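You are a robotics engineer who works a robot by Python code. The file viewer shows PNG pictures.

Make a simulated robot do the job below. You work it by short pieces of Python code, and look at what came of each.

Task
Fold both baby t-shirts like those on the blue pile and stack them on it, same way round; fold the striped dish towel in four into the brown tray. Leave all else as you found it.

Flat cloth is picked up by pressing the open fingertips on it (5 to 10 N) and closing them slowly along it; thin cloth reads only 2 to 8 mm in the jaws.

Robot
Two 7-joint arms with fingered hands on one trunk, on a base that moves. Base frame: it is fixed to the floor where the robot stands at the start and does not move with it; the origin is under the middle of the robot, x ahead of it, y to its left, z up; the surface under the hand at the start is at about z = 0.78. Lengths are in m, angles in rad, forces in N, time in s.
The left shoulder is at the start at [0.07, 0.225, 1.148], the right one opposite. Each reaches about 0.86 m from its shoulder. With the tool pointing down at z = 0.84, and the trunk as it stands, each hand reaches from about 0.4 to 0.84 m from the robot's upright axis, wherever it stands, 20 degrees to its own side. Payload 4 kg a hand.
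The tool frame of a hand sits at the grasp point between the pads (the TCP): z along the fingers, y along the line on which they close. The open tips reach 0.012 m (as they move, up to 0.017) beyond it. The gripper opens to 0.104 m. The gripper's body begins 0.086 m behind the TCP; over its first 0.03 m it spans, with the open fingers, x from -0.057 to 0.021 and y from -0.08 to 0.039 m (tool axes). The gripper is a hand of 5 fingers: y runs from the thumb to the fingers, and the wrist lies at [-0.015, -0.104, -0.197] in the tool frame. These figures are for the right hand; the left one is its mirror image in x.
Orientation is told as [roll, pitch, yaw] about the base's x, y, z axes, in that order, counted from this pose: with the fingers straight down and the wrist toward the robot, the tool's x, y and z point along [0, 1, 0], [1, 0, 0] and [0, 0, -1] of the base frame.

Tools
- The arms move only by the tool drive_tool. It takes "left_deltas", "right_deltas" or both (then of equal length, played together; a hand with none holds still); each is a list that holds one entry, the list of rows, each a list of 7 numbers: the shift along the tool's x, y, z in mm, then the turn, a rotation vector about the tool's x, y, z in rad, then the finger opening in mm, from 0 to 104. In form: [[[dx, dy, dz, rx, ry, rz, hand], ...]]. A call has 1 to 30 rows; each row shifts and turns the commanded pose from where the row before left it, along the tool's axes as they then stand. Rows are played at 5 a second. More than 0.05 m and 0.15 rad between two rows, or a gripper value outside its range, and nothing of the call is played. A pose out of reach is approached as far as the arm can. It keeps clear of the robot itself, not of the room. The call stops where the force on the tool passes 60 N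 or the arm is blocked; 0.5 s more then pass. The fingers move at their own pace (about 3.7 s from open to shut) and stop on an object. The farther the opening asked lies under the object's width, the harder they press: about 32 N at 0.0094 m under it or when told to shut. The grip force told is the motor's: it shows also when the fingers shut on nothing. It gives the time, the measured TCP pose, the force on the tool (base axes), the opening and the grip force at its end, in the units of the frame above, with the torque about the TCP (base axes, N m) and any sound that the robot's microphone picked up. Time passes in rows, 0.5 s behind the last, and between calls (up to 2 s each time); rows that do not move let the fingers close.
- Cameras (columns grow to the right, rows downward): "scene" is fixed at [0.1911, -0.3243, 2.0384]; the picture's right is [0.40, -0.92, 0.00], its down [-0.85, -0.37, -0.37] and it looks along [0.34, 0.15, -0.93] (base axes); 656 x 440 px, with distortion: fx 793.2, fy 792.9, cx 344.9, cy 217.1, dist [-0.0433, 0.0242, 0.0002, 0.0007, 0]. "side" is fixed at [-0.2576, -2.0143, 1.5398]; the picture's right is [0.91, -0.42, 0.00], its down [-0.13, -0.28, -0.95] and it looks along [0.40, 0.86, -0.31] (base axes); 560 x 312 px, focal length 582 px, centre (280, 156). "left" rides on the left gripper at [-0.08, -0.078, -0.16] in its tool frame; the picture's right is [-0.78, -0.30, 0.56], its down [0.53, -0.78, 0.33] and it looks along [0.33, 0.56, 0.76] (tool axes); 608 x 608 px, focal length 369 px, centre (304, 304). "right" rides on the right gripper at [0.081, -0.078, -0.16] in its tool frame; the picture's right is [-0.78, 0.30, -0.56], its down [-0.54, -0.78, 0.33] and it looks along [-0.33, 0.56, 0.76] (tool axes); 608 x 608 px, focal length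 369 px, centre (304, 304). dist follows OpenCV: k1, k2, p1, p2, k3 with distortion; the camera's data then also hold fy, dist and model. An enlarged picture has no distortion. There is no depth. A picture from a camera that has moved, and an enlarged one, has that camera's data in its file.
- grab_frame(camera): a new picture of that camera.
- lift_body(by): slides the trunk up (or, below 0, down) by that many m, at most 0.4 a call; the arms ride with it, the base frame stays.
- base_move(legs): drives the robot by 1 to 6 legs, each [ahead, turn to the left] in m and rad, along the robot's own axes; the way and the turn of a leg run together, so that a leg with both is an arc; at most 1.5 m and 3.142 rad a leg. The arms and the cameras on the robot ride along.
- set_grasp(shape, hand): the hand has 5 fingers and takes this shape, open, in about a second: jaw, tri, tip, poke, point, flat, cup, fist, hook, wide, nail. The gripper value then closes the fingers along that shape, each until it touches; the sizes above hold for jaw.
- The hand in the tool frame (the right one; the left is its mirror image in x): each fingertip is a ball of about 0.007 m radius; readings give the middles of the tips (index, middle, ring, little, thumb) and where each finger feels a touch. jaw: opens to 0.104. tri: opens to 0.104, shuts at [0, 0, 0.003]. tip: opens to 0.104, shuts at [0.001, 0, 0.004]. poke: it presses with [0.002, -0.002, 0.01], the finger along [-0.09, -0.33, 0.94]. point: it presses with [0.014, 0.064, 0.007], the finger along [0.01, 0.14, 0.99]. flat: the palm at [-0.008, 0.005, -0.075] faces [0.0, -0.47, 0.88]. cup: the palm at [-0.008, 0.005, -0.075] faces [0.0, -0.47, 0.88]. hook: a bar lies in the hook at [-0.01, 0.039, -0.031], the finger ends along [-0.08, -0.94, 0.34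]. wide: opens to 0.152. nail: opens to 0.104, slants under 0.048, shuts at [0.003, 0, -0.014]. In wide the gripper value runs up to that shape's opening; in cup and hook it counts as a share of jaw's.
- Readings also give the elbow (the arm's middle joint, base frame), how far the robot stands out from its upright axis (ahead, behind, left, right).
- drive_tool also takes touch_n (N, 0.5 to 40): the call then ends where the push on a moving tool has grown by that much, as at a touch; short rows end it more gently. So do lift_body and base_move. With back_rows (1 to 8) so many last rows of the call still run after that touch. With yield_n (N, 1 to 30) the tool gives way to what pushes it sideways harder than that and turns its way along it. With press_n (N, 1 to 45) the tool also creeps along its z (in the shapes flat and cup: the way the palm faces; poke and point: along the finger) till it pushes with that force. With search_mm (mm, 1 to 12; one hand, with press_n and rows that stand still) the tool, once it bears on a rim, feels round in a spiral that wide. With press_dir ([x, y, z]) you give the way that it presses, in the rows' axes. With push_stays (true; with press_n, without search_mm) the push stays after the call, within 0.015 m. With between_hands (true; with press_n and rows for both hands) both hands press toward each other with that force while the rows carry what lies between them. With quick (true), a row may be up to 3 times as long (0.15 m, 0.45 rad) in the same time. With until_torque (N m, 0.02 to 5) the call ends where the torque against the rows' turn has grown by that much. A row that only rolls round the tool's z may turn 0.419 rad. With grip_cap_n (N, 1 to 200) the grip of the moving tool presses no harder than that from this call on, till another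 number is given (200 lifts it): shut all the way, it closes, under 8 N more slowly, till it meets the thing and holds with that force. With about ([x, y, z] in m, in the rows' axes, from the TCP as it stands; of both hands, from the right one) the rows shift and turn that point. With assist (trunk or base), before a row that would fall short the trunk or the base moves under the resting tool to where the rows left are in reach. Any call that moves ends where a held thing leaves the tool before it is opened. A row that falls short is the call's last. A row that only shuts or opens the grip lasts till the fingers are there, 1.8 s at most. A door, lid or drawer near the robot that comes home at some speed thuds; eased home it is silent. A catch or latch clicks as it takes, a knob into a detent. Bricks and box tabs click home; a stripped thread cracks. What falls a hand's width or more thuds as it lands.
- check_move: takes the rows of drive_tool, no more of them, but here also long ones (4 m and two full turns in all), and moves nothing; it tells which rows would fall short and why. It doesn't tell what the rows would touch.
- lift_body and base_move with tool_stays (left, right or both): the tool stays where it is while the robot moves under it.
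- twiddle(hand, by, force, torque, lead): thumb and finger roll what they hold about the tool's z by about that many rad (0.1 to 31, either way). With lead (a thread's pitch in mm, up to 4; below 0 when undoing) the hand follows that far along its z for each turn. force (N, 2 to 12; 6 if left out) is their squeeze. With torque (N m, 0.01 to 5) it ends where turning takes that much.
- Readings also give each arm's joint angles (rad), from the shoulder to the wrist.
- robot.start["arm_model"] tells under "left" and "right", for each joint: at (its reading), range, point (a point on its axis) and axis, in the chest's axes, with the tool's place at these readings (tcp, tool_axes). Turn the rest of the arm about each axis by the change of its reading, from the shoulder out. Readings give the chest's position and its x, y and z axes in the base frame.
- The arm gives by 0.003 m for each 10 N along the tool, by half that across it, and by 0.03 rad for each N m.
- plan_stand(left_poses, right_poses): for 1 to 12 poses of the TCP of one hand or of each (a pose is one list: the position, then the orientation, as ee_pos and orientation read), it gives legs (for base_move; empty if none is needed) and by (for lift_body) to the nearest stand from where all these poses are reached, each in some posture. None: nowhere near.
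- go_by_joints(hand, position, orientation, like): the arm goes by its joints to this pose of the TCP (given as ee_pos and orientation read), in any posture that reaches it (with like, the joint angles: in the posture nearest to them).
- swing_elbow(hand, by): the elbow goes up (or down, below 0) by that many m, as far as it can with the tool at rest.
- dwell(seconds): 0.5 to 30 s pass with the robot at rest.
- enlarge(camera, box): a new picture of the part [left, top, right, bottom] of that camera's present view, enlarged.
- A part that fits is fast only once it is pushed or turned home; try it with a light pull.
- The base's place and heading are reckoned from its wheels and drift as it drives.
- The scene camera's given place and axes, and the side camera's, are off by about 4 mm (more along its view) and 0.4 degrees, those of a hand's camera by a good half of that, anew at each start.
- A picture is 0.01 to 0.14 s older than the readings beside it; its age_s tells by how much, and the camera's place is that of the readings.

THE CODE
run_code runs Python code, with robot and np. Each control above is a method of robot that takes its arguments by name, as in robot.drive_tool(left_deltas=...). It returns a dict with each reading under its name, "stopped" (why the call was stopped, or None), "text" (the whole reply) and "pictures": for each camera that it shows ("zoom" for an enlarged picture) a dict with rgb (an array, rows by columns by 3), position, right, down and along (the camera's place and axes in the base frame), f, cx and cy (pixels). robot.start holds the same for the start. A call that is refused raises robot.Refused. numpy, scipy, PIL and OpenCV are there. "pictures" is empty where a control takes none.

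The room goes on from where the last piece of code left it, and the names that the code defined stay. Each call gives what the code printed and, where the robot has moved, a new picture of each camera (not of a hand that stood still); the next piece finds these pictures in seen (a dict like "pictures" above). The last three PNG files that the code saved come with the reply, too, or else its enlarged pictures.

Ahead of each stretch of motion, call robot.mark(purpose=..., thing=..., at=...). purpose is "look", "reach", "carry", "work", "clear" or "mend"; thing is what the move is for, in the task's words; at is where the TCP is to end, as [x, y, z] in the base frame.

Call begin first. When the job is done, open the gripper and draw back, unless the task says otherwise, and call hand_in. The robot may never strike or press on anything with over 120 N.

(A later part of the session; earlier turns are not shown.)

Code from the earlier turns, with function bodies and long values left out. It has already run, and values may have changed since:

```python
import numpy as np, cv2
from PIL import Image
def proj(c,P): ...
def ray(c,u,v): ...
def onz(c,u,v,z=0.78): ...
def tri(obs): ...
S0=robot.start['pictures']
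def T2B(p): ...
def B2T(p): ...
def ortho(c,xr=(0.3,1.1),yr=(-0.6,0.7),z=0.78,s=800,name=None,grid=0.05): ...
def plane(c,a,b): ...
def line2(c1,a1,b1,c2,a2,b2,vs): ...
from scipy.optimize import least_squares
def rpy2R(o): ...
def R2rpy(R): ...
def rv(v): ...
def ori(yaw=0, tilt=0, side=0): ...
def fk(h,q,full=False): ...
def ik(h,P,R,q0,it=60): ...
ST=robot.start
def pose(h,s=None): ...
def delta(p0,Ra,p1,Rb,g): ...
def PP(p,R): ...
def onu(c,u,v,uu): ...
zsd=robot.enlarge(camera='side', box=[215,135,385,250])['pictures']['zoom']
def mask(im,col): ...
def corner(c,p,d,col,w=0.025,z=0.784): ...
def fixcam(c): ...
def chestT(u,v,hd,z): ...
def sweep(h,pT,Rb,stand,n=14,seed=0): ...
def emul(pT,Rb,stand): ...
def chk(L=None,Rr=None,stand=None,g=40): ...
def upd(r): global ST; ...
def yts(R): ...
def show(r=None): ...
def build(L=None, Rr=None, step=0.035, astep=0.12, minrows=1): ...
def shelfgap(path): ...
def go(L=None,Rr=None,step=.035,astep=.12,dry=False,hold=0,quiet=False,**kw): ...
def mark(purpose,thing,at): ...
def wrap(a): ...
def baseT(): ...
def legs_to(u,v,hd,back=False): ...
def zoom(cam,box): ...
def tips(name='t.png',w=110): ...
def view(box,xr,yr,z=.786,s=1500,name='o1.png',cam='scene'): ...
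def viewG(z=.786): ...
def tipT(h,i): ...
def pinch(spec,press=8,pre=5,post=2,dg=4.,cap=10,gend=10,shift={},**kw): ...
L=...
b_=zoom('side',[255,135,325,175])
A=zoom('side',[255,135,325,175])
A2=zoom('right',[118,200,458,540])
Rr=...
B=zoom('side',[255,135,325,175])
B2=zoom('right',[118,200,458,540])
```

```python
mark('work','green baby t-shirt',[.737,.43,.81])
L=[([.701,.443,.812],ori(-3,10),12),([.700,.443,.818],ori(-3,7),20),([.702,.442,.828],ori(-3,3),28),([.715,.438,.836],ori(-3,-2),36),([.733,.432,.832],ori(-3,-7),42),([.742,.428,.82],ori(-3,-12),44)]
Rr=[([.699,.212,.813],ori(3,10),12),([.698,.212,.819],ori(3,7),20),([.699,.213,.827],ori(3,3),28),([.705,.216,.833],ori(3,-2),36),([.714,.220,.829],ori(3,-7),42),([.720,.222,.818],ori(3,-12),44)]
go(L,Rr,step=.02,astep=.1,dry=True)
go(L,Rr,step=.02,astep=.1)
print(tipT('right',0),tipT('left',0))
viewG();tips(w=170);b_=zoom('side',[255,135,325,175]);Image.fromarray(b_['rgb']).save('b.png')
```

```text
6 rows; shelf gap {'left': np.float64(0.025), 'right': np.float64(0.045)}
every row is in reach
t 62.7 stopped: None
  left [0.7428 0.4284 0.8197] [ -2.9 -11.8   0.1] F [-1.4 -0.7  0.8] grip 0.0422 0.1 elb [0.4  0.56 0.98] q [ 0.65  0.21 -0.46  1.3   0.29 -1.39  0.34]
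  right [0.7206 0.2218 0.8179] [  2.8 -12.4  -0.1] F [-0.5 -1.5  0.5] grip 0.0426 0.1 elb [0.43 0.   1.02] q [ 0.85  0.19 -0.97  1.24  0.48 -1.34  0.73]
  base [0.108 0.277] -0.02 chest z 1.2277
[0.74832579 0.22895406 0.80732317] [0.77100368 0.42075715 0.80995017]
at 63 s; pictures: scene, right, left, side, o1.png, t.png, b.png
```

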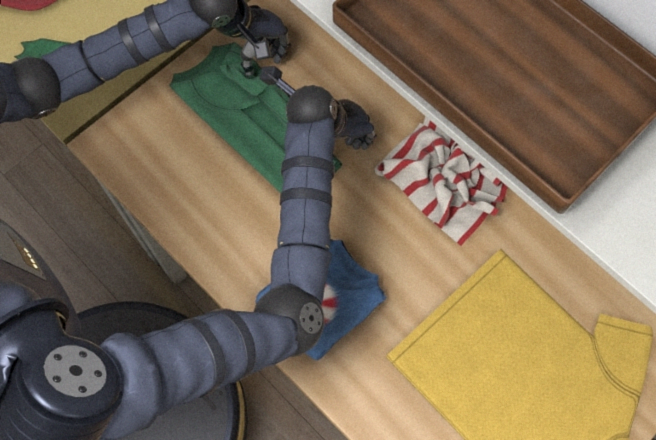

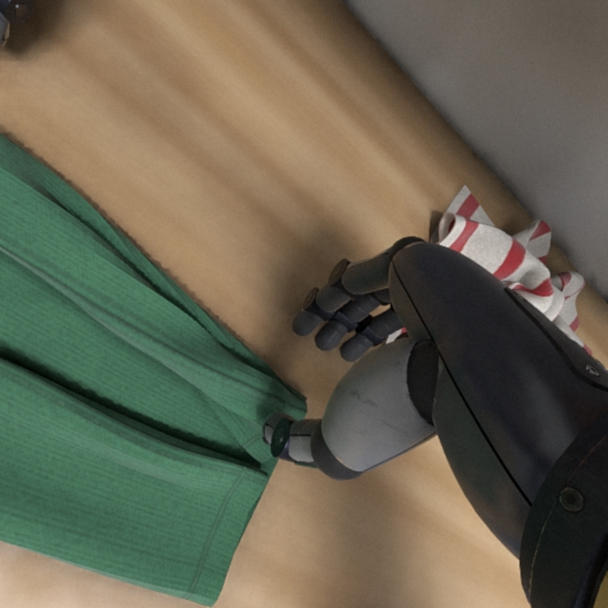

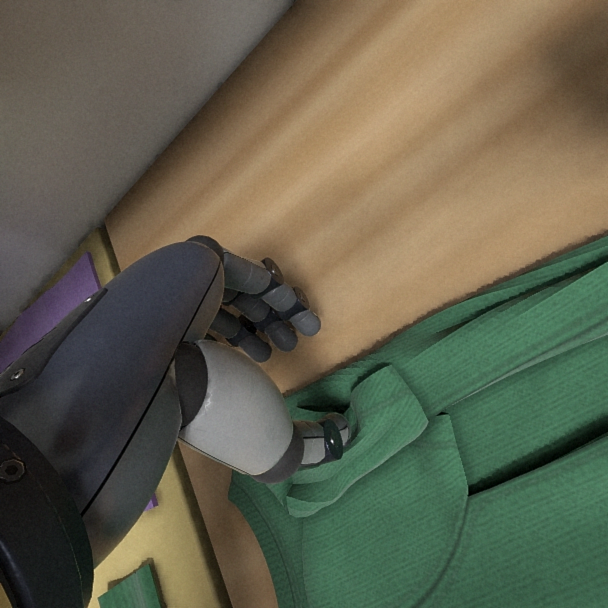

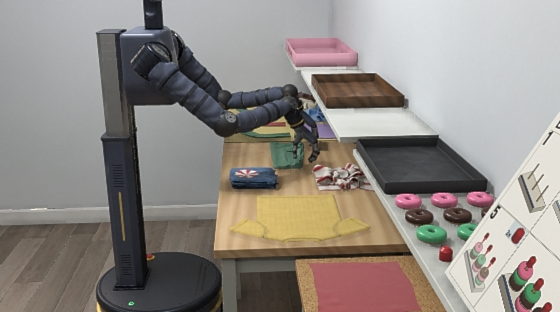

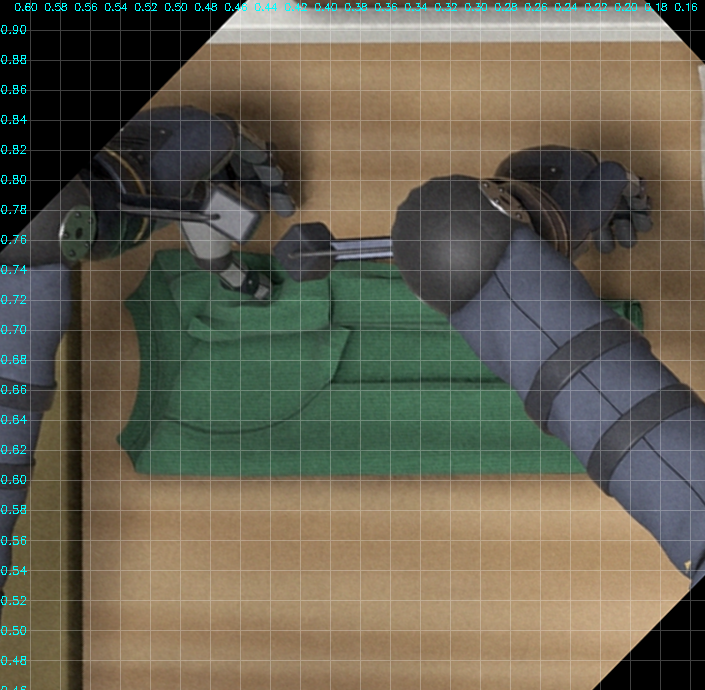

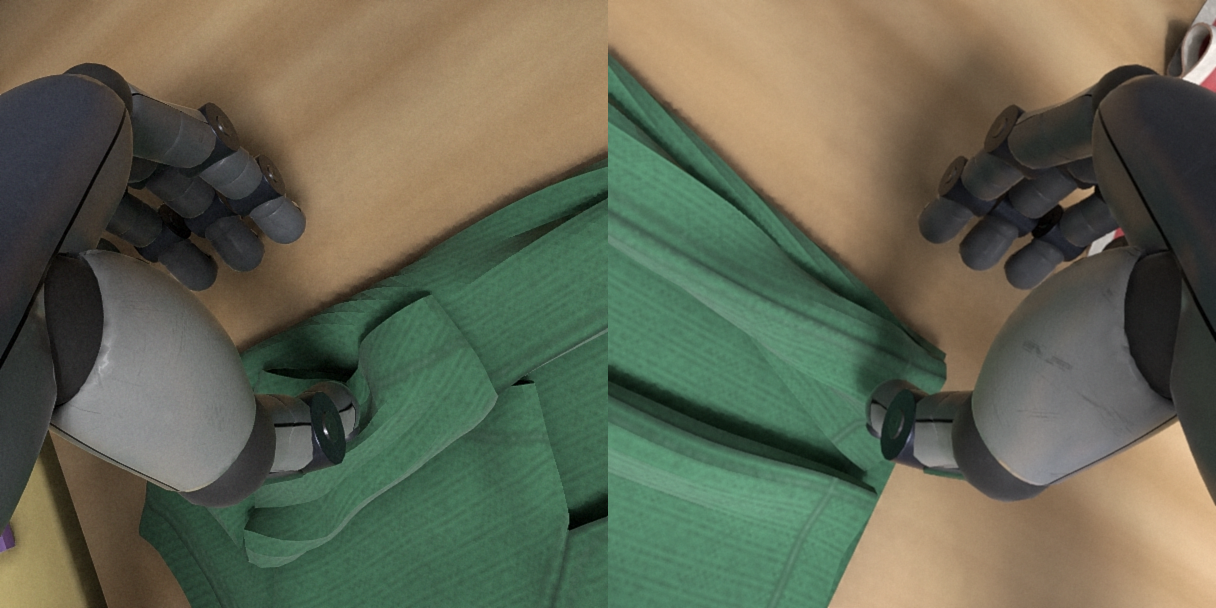

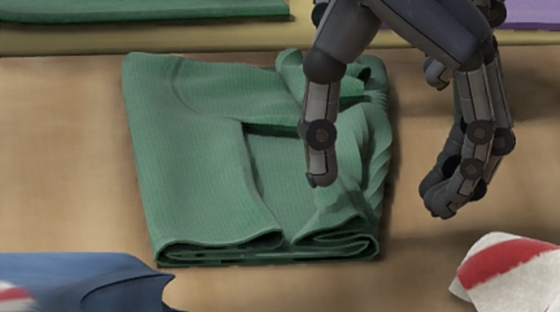

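```python
mark('work','green baby t-shirt',[.59,.444,.813])
L=[([.735,.427,.8125],ori(-3,-12),44),([.69,.43,.8125],ori(-3,-12),44),([.64,.438,.8135],ori(-3,-12),44),([.592,.446,.8135],ori(-3,-12),44)]
Rr=[([.712,.224,.8105],ori(3,-12),44),([.685,.224,.8105],ori(3,-12),44),([.65,.224,.8115],ori(3,-12),44),([.617,.224,.8125],ori(3,-12),44)]
go(L,Rr,step=.01)
viewG();tips(w=170);b_=zoom('side',[255,135,325,175]);Image.fromarray(b_['rgb']).save('b.png')
```

```text
t 66.7 stopped: None
  left [0.5914 0.4458 0.8134] [ -2.9 -11.7   0.1] F [-0.9 -1.1  0.9] grip 0.0426 0.1 elb [0.28 0.62 0.93] q [ 0.24  0.4  -0.44  1.92  0.27 -1.55  0.5 ]
  right [0.6172 0.2238 0.8124] [  2.9 -11.8   0.2] F [-0.8 -1.8  2.5] grip 0.0429 0.2 elb [ 0.38 -0.05  0.98] q [ 0.66  0.34 -1.02  1.68  0.39 -1.49  0.93]
  base [0.108 0.277] -0.02 chest z 1.2268
at 67 s; pictures: scene, right, left, side, o1.png, t.png, b.png
```

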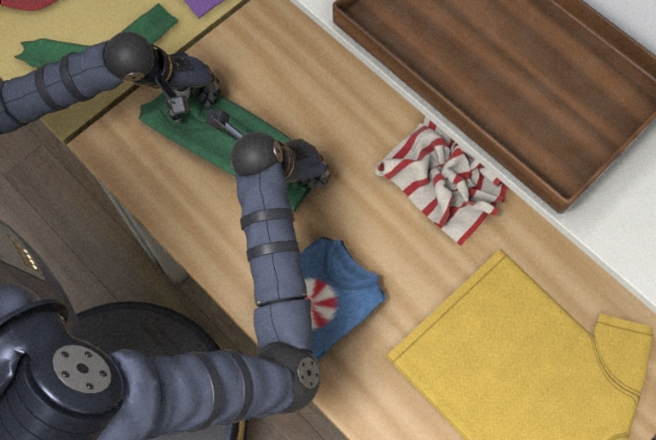

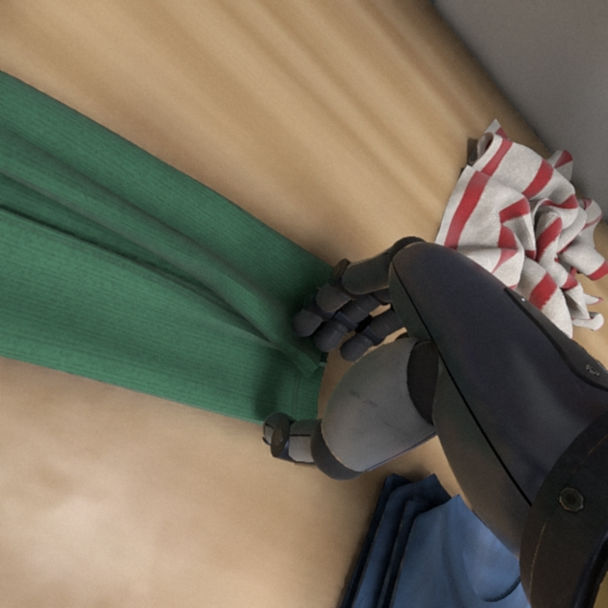

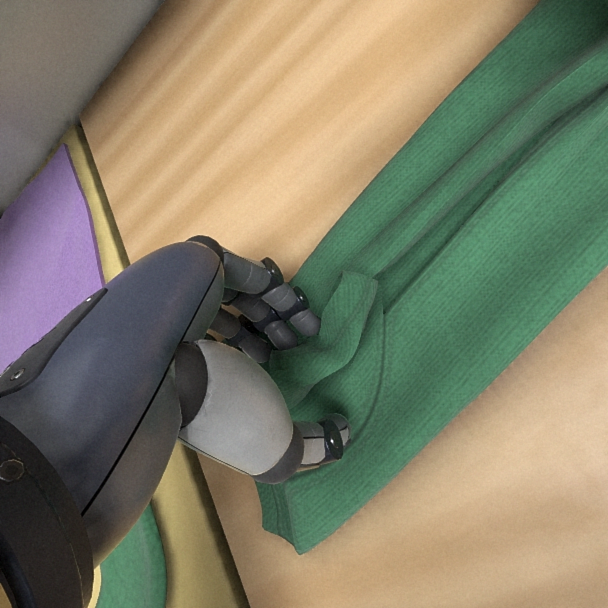

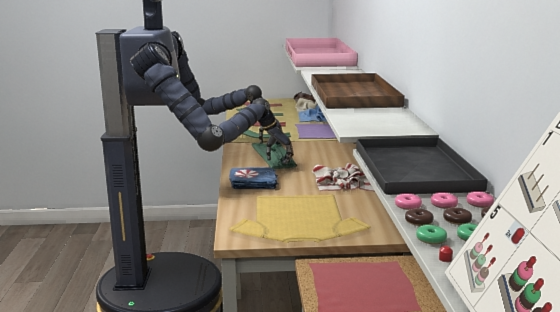

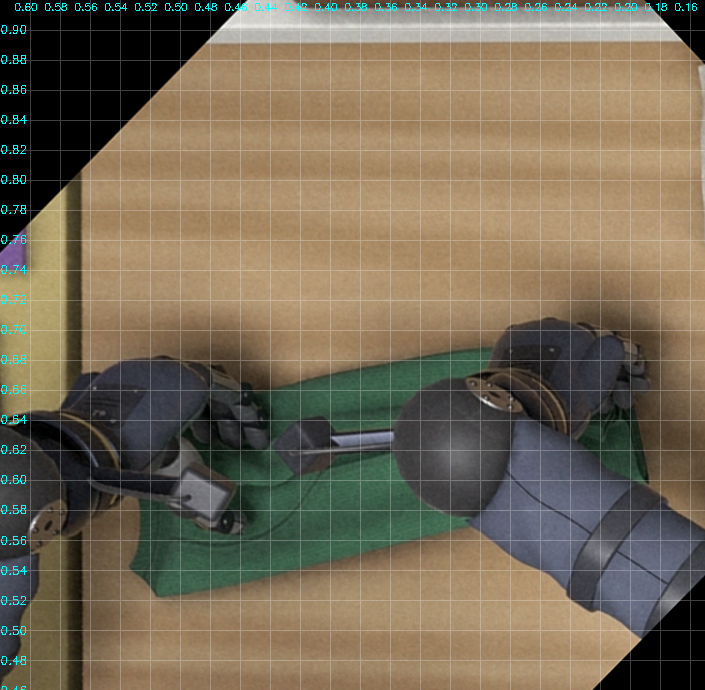

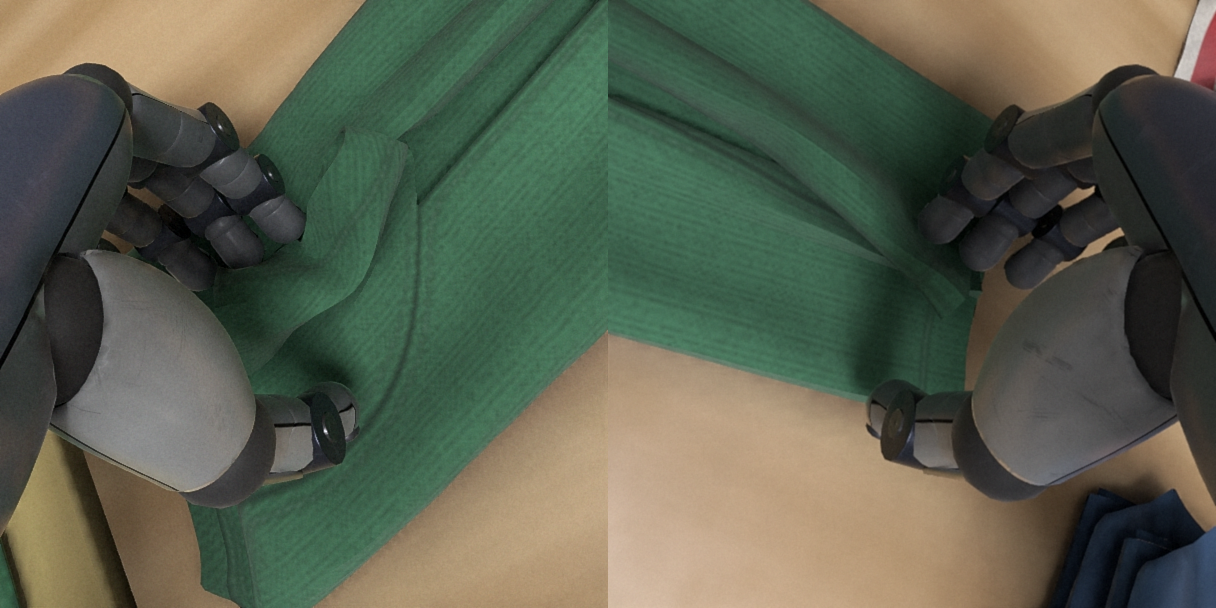

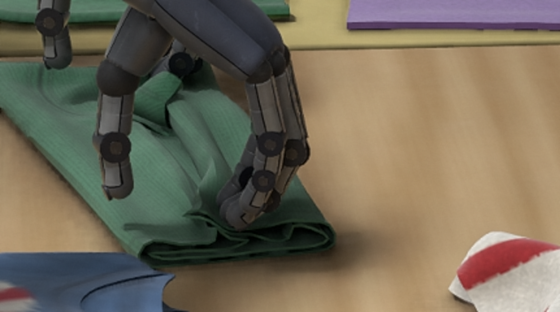

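```python
mark('mend','green baby t-shirt',[.61,.47,.87])
L=[([.600,.447,.826],ori(-3,-10),44),([.61,.465,.87],ori(-3,0),44)]
Rr=[([.624,.223,.826],ori(3,-10),44),([.63,.20,.87],ori(3,0),44)]
go(L,Rr,step=.02)
viewG();tips(w=200);b_=zoom('side',[235,130,315,175]);Image.fromarray(b_['rgb']).resize((1120,624)).save('b.png')
```

```text
t 68.0 stopped: None
  left [0.6103 0.4656 0.8703] [-3.  -0.2 -0.3] F [-2.   0.5 -0.4] grip 0.0426 0.0 elb [0.27 0.64 0.94] q [ 0.22  0.47 -0.36  2.08  0.26 -1.49  0.5 ]
  right [0.6299 0.2002 0.8706] [ 3.2 -0.  -0.1] F [-0.  -2.1 -0.6] grip 0.0429 0.1 elb [ 0.37 -0.08  1.  ] q [ 0.68  0.44 -1.01  1.9   0.28 -1.49  0.97]
  base [0.108 0.277] -0.022 chest z 1.2273
at 68 s; pictures: scene, right, left, side, o1.png, t.png, b.png
```

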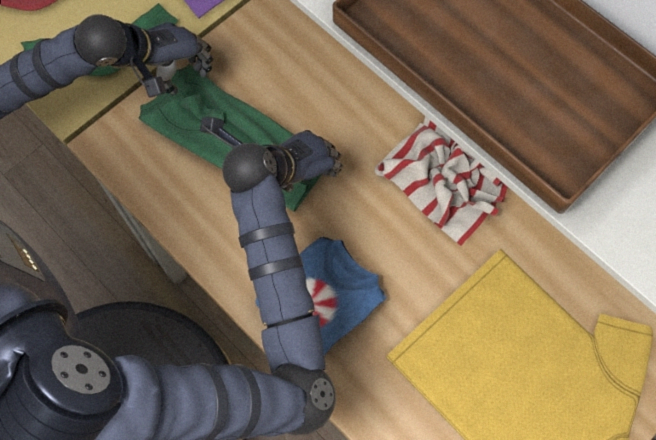

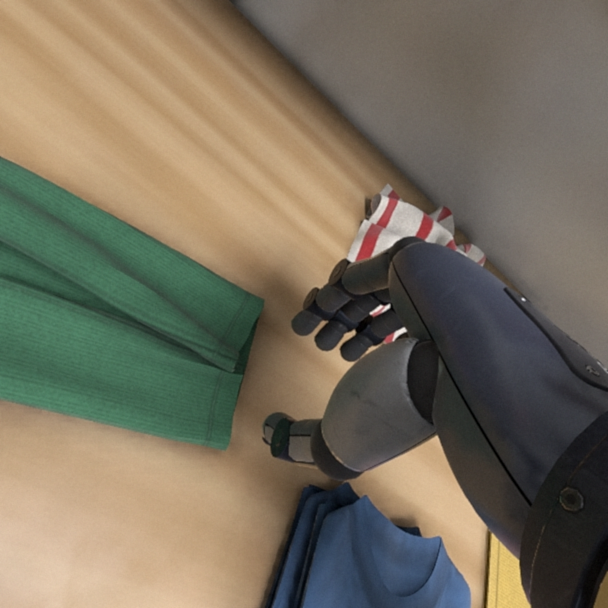

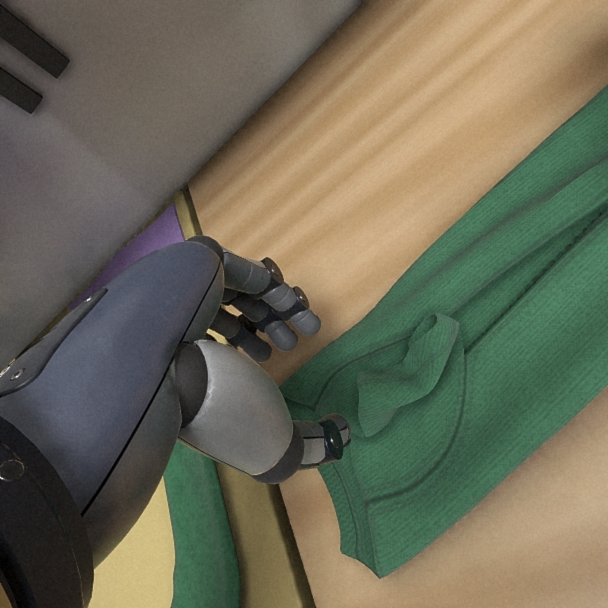

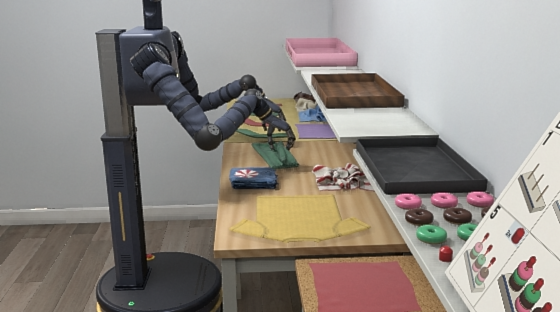

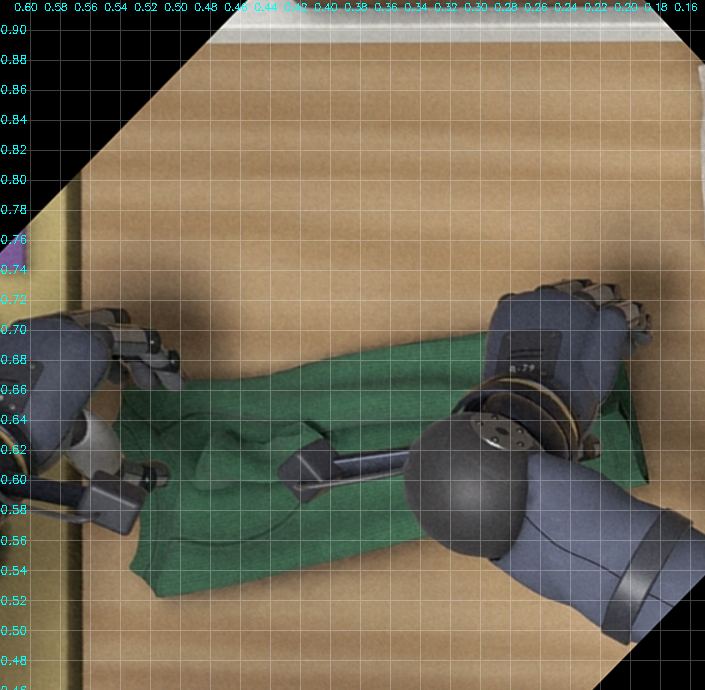

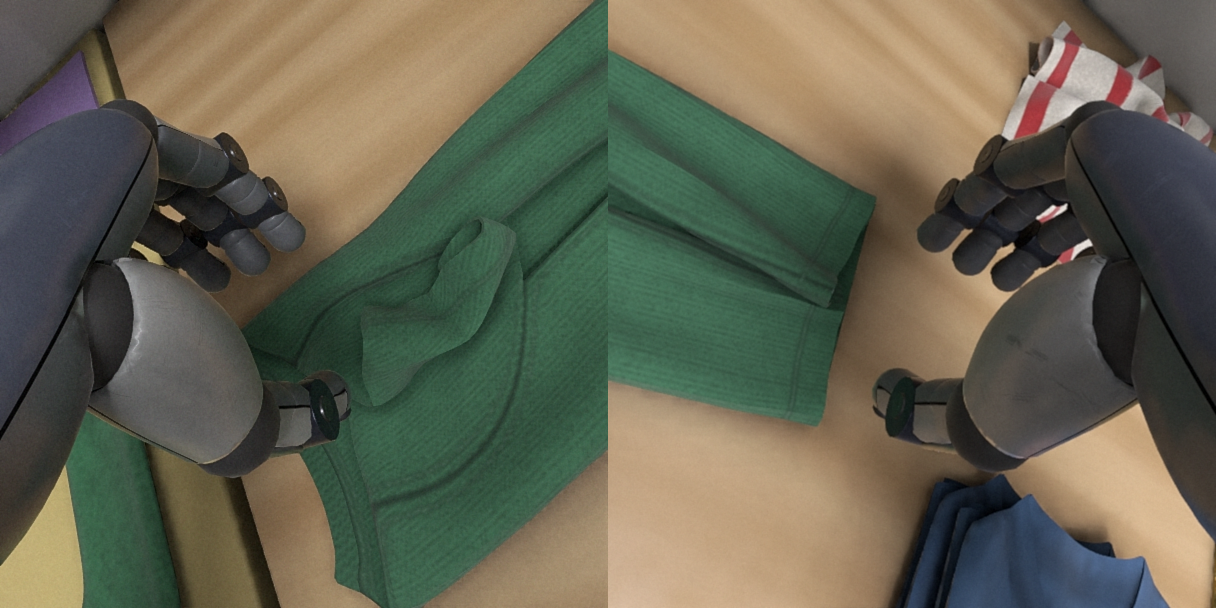

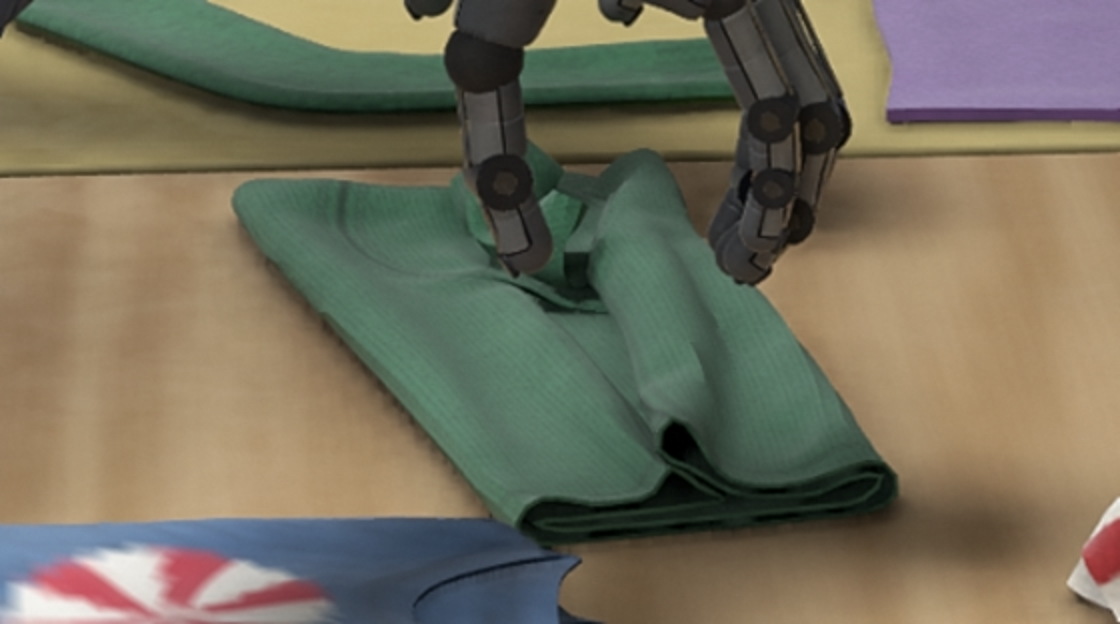

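```python
pts=[((327,332),(.534,-.096)),((745,322),(.799,-.105)),((176,513),(.447,-.352)),((946,500),(.873,-.366)),((199,78),(.4436,.455)),((736,66),(.874,.451)),((253,453),(.495,-.274)),((848,444),(.833,-.293))]
def sidecam(c,x):
    c=dict(c);Rr=rv(x[:3]);c['position']=np.asarray(c['position'])+x[3:]
    for k in('right','down','along'):c[k]=Rr@np.asarray(c[k])
    return c
f=lambda x:np.r_[np.concatenate([proj(sidecam(zsd,x),T2B([*p,.784]))-np.array(q)/2 for q,p in pts]),x[:3]/.007,x[3:]/.004]
so=least_squares(f,np.zeros(6));XS=so.x;print(XS,so.fun.round(1))
_fix0=fixcam
def fixcam(c):
    if np.linalg.norm(np.asarray(c['position'])-S0['side']['position'])<1e-3: return sidecam(c,XS)
    return _fix0(c)
sd=zoom('side',[235,130,315,175]);a,b2=tips(w=200)
P,e=tri([(sd,680/2,422/2),(b2,831-608,305)]);print('hem flap edge',B2T(P).round(4),e)
P,e=tri([(sd,665/2,470/2),(b2,843-608,310)]);print('near flap edge',B2T(P).round(4),e)
P,e=tri([(sd,897/2,480/2),(b2,876-608,197)]);print('hem far corner',B2T(P).round(4),e)
P,e=tri([(sd,522/2,520/2),(b2,822-608,425)]);print('hem near corner',B2T(P).round(4),e)
zs2=zoom('scene',[140,60,240,160]);zl2=zoom('left',[320,280,500,460])
Image.fromarray(zs2['rgb']).save('a.png');Image.fromarray(zl2['rgb']).save('b.png')
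a_=ortho(seen['left'],(0.48,0.74),(0.3,0.58),z=0.79,s=2200,grid=0.02);b_=ortho(seen['right'],(0.48,0.74),(0.16,0.40),z=0.79,s=2200,grid=0.02)
Image.fromarray(np.hstack([a_,b_])).save('o2.png')
```

```text
[ 0.00450554  0.0077525  -0.00012198  0.00736855  0.00747866 -0.00322997] [-1.2  0.7 -1.2  2.2  0.1 -0.8 -2.  -1.3 -0.3 -0.4 -0.2 -0.5  4.9 -1.
 -0.1  1.1  0.6  1.1 -0.   1.8  1.9 -0.8]
hem flap edge [0.6428 0.2123 0.8067] [[-6.4, 2.9], [4.6, -8.0]]
near flap edge [0.6425 0.2037 0.7972] [[1.6, -0.4], [-1.1, 2.0]]
hem far corner [0.7087 0.2131 0.789 ] [[0.6, -0.2], [-0.4, 0.7]]
hem near corner [0.5994 0.1861 0.789 ] [[-1.4, 0.6], [1.0, -1.9]]
at 68 s; pictures: a.png, b.png, o2.png
```

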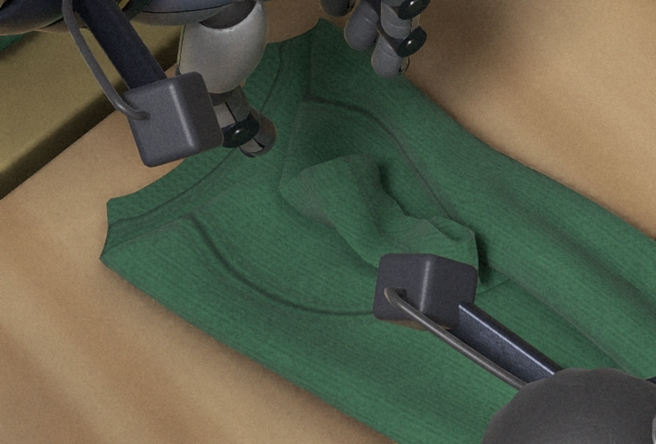

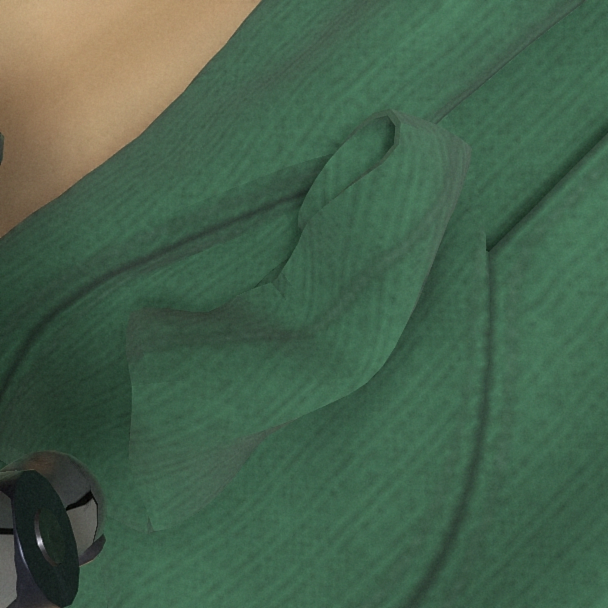

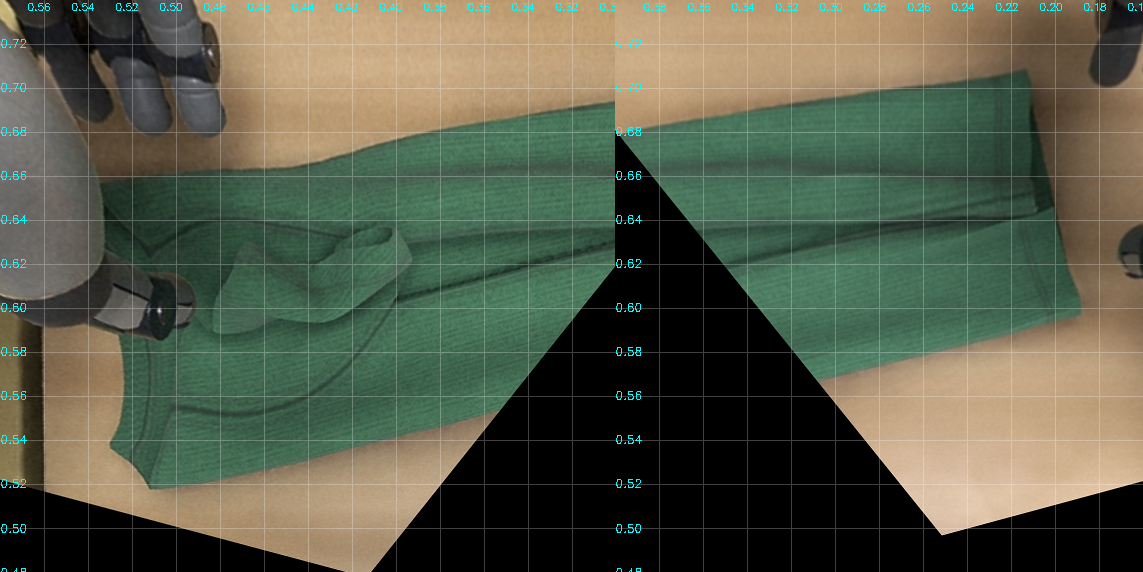

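```python
for n,p1,p2 in [('low corner',(392,112),(472,232)),('tip',(130,315),(372,157)),('uturn',(150,530),(281,185)),('notch',(272,283),(405,213))]:
    P,e=tri([(zl2,*p1),(zs2,*p2)]);print(n,B2T(P).round(4),e, 'side',proj(sd,P).round(0)*2)
zr2=zoom('right',[120,240,300,420]);Image.fromarray(zr2['rgb']).save('a.png')
zs3=zoom('side',[258,142,308,172]);Image.fromarray(zs3['rgb']).resize((1120,624),Image.BICUBIC).save('b.png')
```

```text
low corner [0.6261 0.4002 0.8193] [[-14.1, -10.1], [-2.8, 6.7]] side [574. 194.]
tip [0.6273 0.466  0.7989] [[-5.3, -2.8], [-0.4, 2.9]] side [568. 196.]
uturn [0.5892 0.4789 0.8046] [[-8.8, -13.7], [-4.5, 5.3]] side [446. 170.]
notch [0.6193 0.438  0.7965] [[-9.4, -7.7], [-2.2, 5.1]] side [548. 230.]
at 68 s; pictures: a.png, b.png
```

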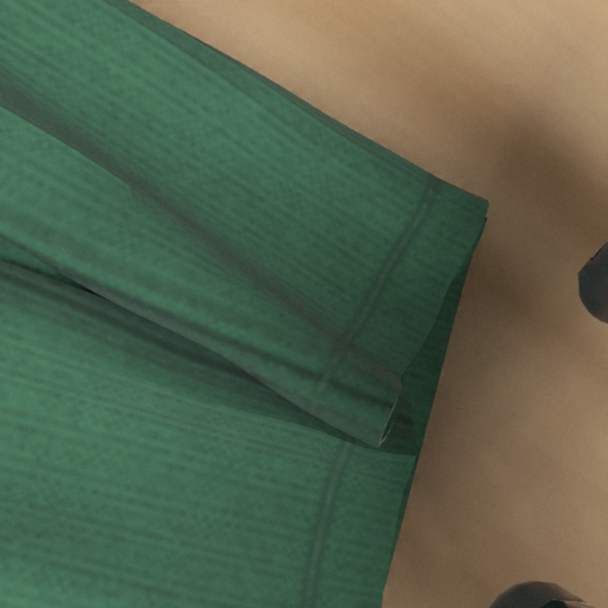

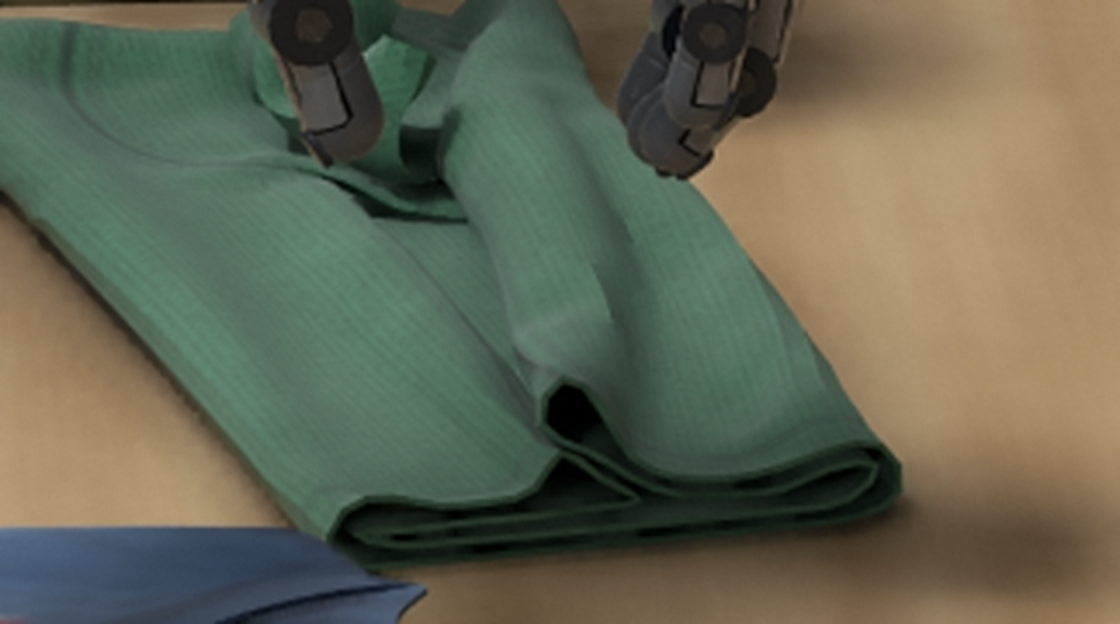

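```python
mark('mend','green baby t-shirt',[.612,.455,.811])
L=[([.612,.457,.835],ori(8,-8),44),([.612,.455,.812],ori(10,-10),44)]
Rr=[([.652,.230,.83],ori(13,0),36),([.654,.234,.806],ori(15,0),36)]
go(L,Rr,step=.02,dry=True);go(L,Rr,step=.02)
tips(w=130);b_=zoom('side',[258,142,308,172]);Image.fromarray(b_['rgb']).save('b.png');Image.fromarray(zoom('scene',[140,50,260,160])['rgb']).save('a.png')
```

```text
5 rows; shelf gap {'left': np.float64(0.139), 'right': np.float64(0.124)}
every row is in reach
t 69.4 stopped: None
  left [0.6122 0.4545 0.812 ] [ 10.3 -10.3   0.2] F [-2.2 -0.7  1.3] grip 0.0426 0.1 elb [0.28 0.6  0.93] q [ 0.25  0.33 -0.41  1.87  0.13 -1.58  0.65]
  right [0.6536 0.2339 0.8051] [14.9  0.1  0.1] F [-0.9 -2.6  2.2] grip 0.037 0.1 elb [ 0.37 -0.06  0.99] q [ 0.66  0.38 -1.07  1.65  0.31 -1.19  0.8 ]
  base [0.108 0.277] -0.022 chest z 1.2273
at 70 s; pictures: scene, right, left, side, t.png, b.png, a.png
```

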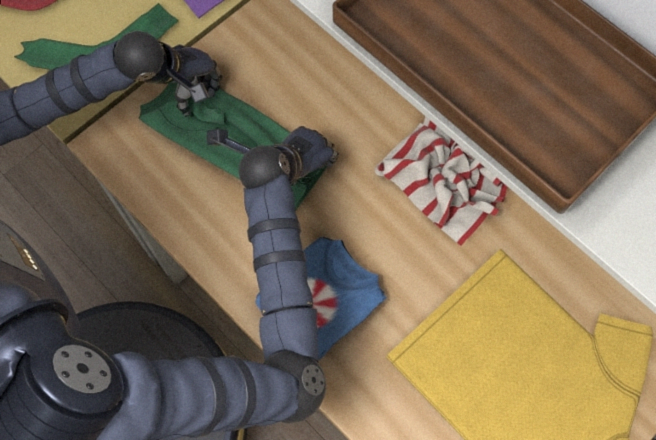

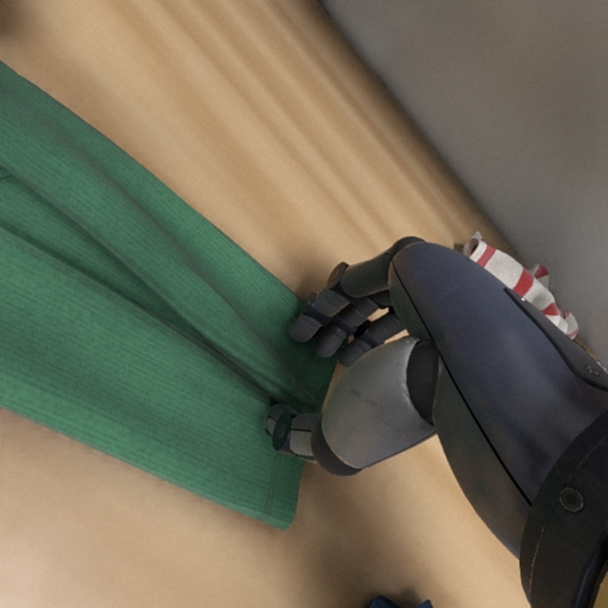

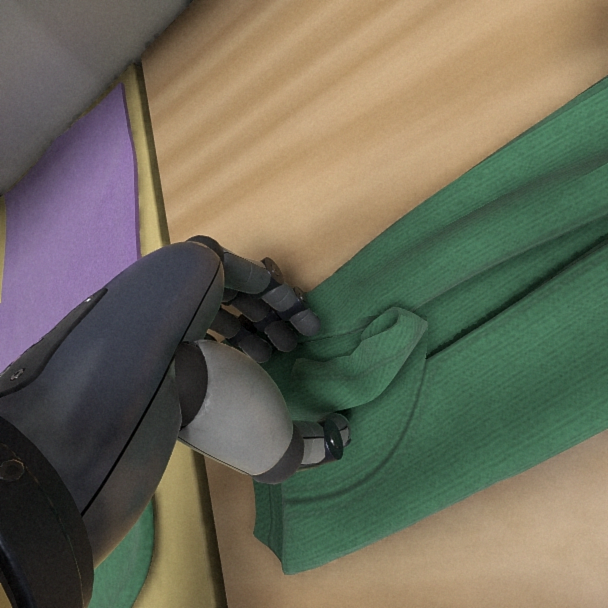

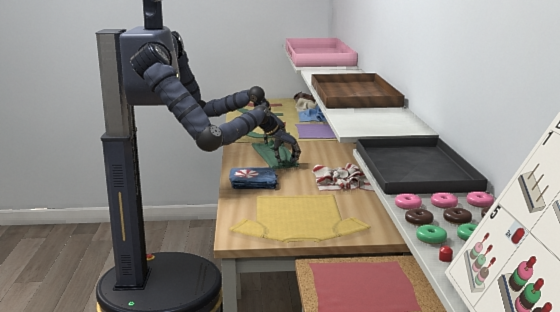

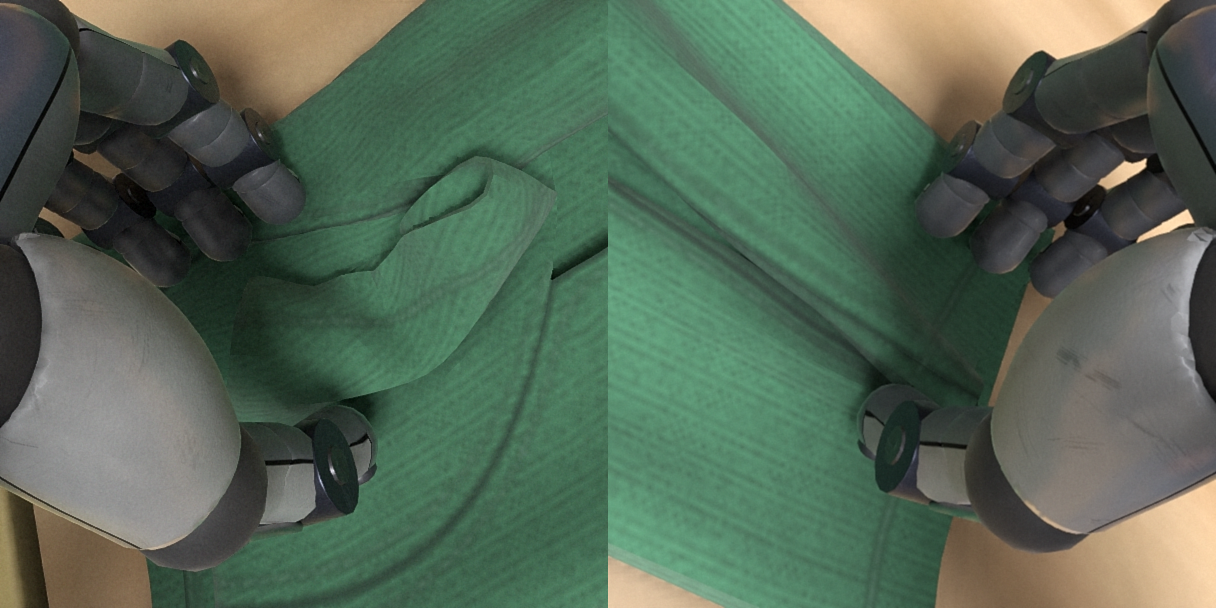

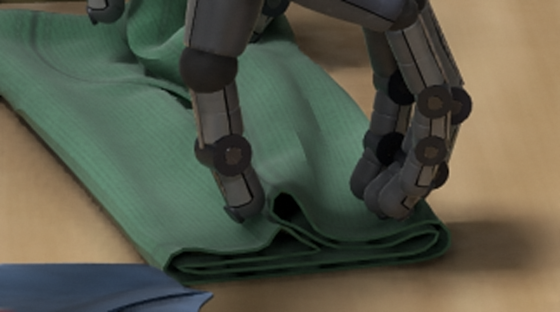

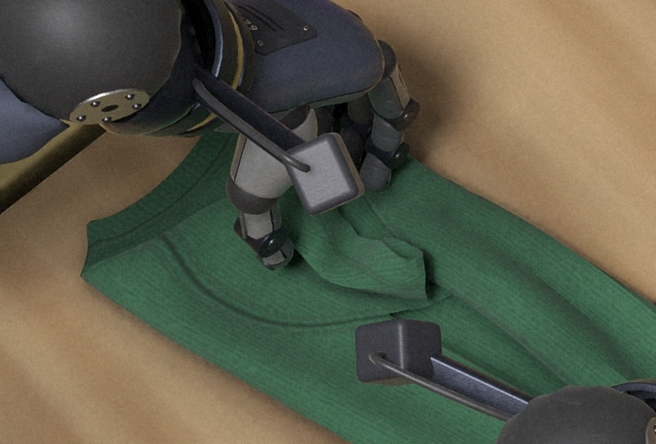

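```python
gs=[36,31,26,21,16,11,0,0]
L=[([.612+.000*i,.455,.812-.0011*min(i+1,6)],ori(10,-10),g) for i,g in enumerate([39,33,27,21,16,11,0,0])]
Rr=[([.654,.234,.8035],ori(15,0),g) for g in [32,28,24,20,16,11,0,0]]
go(L,Rr,grip_cap_n=10);print(ST['left_fingertips'],ST['right_fingertips'])
a,b_=tips(w=130);s1=zoom('side',[258,142,308,172])
L=[([.616,.456,.822],ori(10,-8),0),([.635,.459,.84],ori(10,-4),0)]
Rr=[([.660,.235,.813],ori(15,0),0),([.672,.238,.822],ori(15,0),0)]
go(L,Rr,step=.012)
c_,d_=tips(w=160);s2=zoom('side',[250,135,320,175])
Image.fromarray(np.vstack([np.hstack([a['rgb'],b_['rgb']]),np.hstack([c_['rgb'],d_['rgb']])])).save('t.png')
Image.fromarray(np.hstack([s1['rgb'],s2['rgb']])).save('b.png');viewG()
```

```text
t 72.7 stopped: None
  left [0.6122 0.4555 0.805 ] [ 9.5 -9.8 -0.3] F [-1.8 -0.9  0.6] grip 0.0066 10.5 elb [0.28 0.6  0.93] q [ 0.24  0.34 -0.4   1.86  0.14 -1.55  0.64]
  right [0.6539 0.2336 0.804 ] [14.9 -0.3 -0.2] F [ 0.5 -0.9  0.1] grip 0.0 9.9 elb [ 0.38 -0.06  0.99] q [ 0.67  0.38 -1.08  1.64  0.31 -1.19  0.79]
  base [0.108 0.277] -0.022 chest z 1.2273
[[-0.0073, 0.0094, 0.0027], [0.011, 0.0072, 0.0029], [0.0272, 0.0055, -0.0002], [0.0435, 0.0061, -0.0115], [-0.0006, -0.0051, 0.0009]] [[0.0045, 0.0038, 0.0038], [-0.0118, 0.0029, 0.0055], [-0.028, 0.001, -0.0001], [-0.0418, 0.002, -0.012], [-0.0007, -0.0099, 0.0046]]
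t 74.7 stopped: None
  left [0.6348 0.459  0.8397] [10.2 -4.1  0.2] F [-2.  -0.6 -1.1] grip 0.0043 10.1 elb [0.29 0.6  0.93] q [ 0.28  0.34 -0.41  1.9   0.09 -1.56  0.65]
  right [0.6727 0.2378 0.8217] [15.4  0.1  0. ] F [-0.3 -2.  -0.6] grip 0.0 10.4 elb [ 0.39 -0.05  1.  ] q [ 0.73  0.36 -1.07  1.61  0.36 -1.2   0.77]
  base [0.108 0.277] -0.022 chest z 1.2272
at 75 s; pictures: scene, right, left, side, t.png, b.png, o1.png
```

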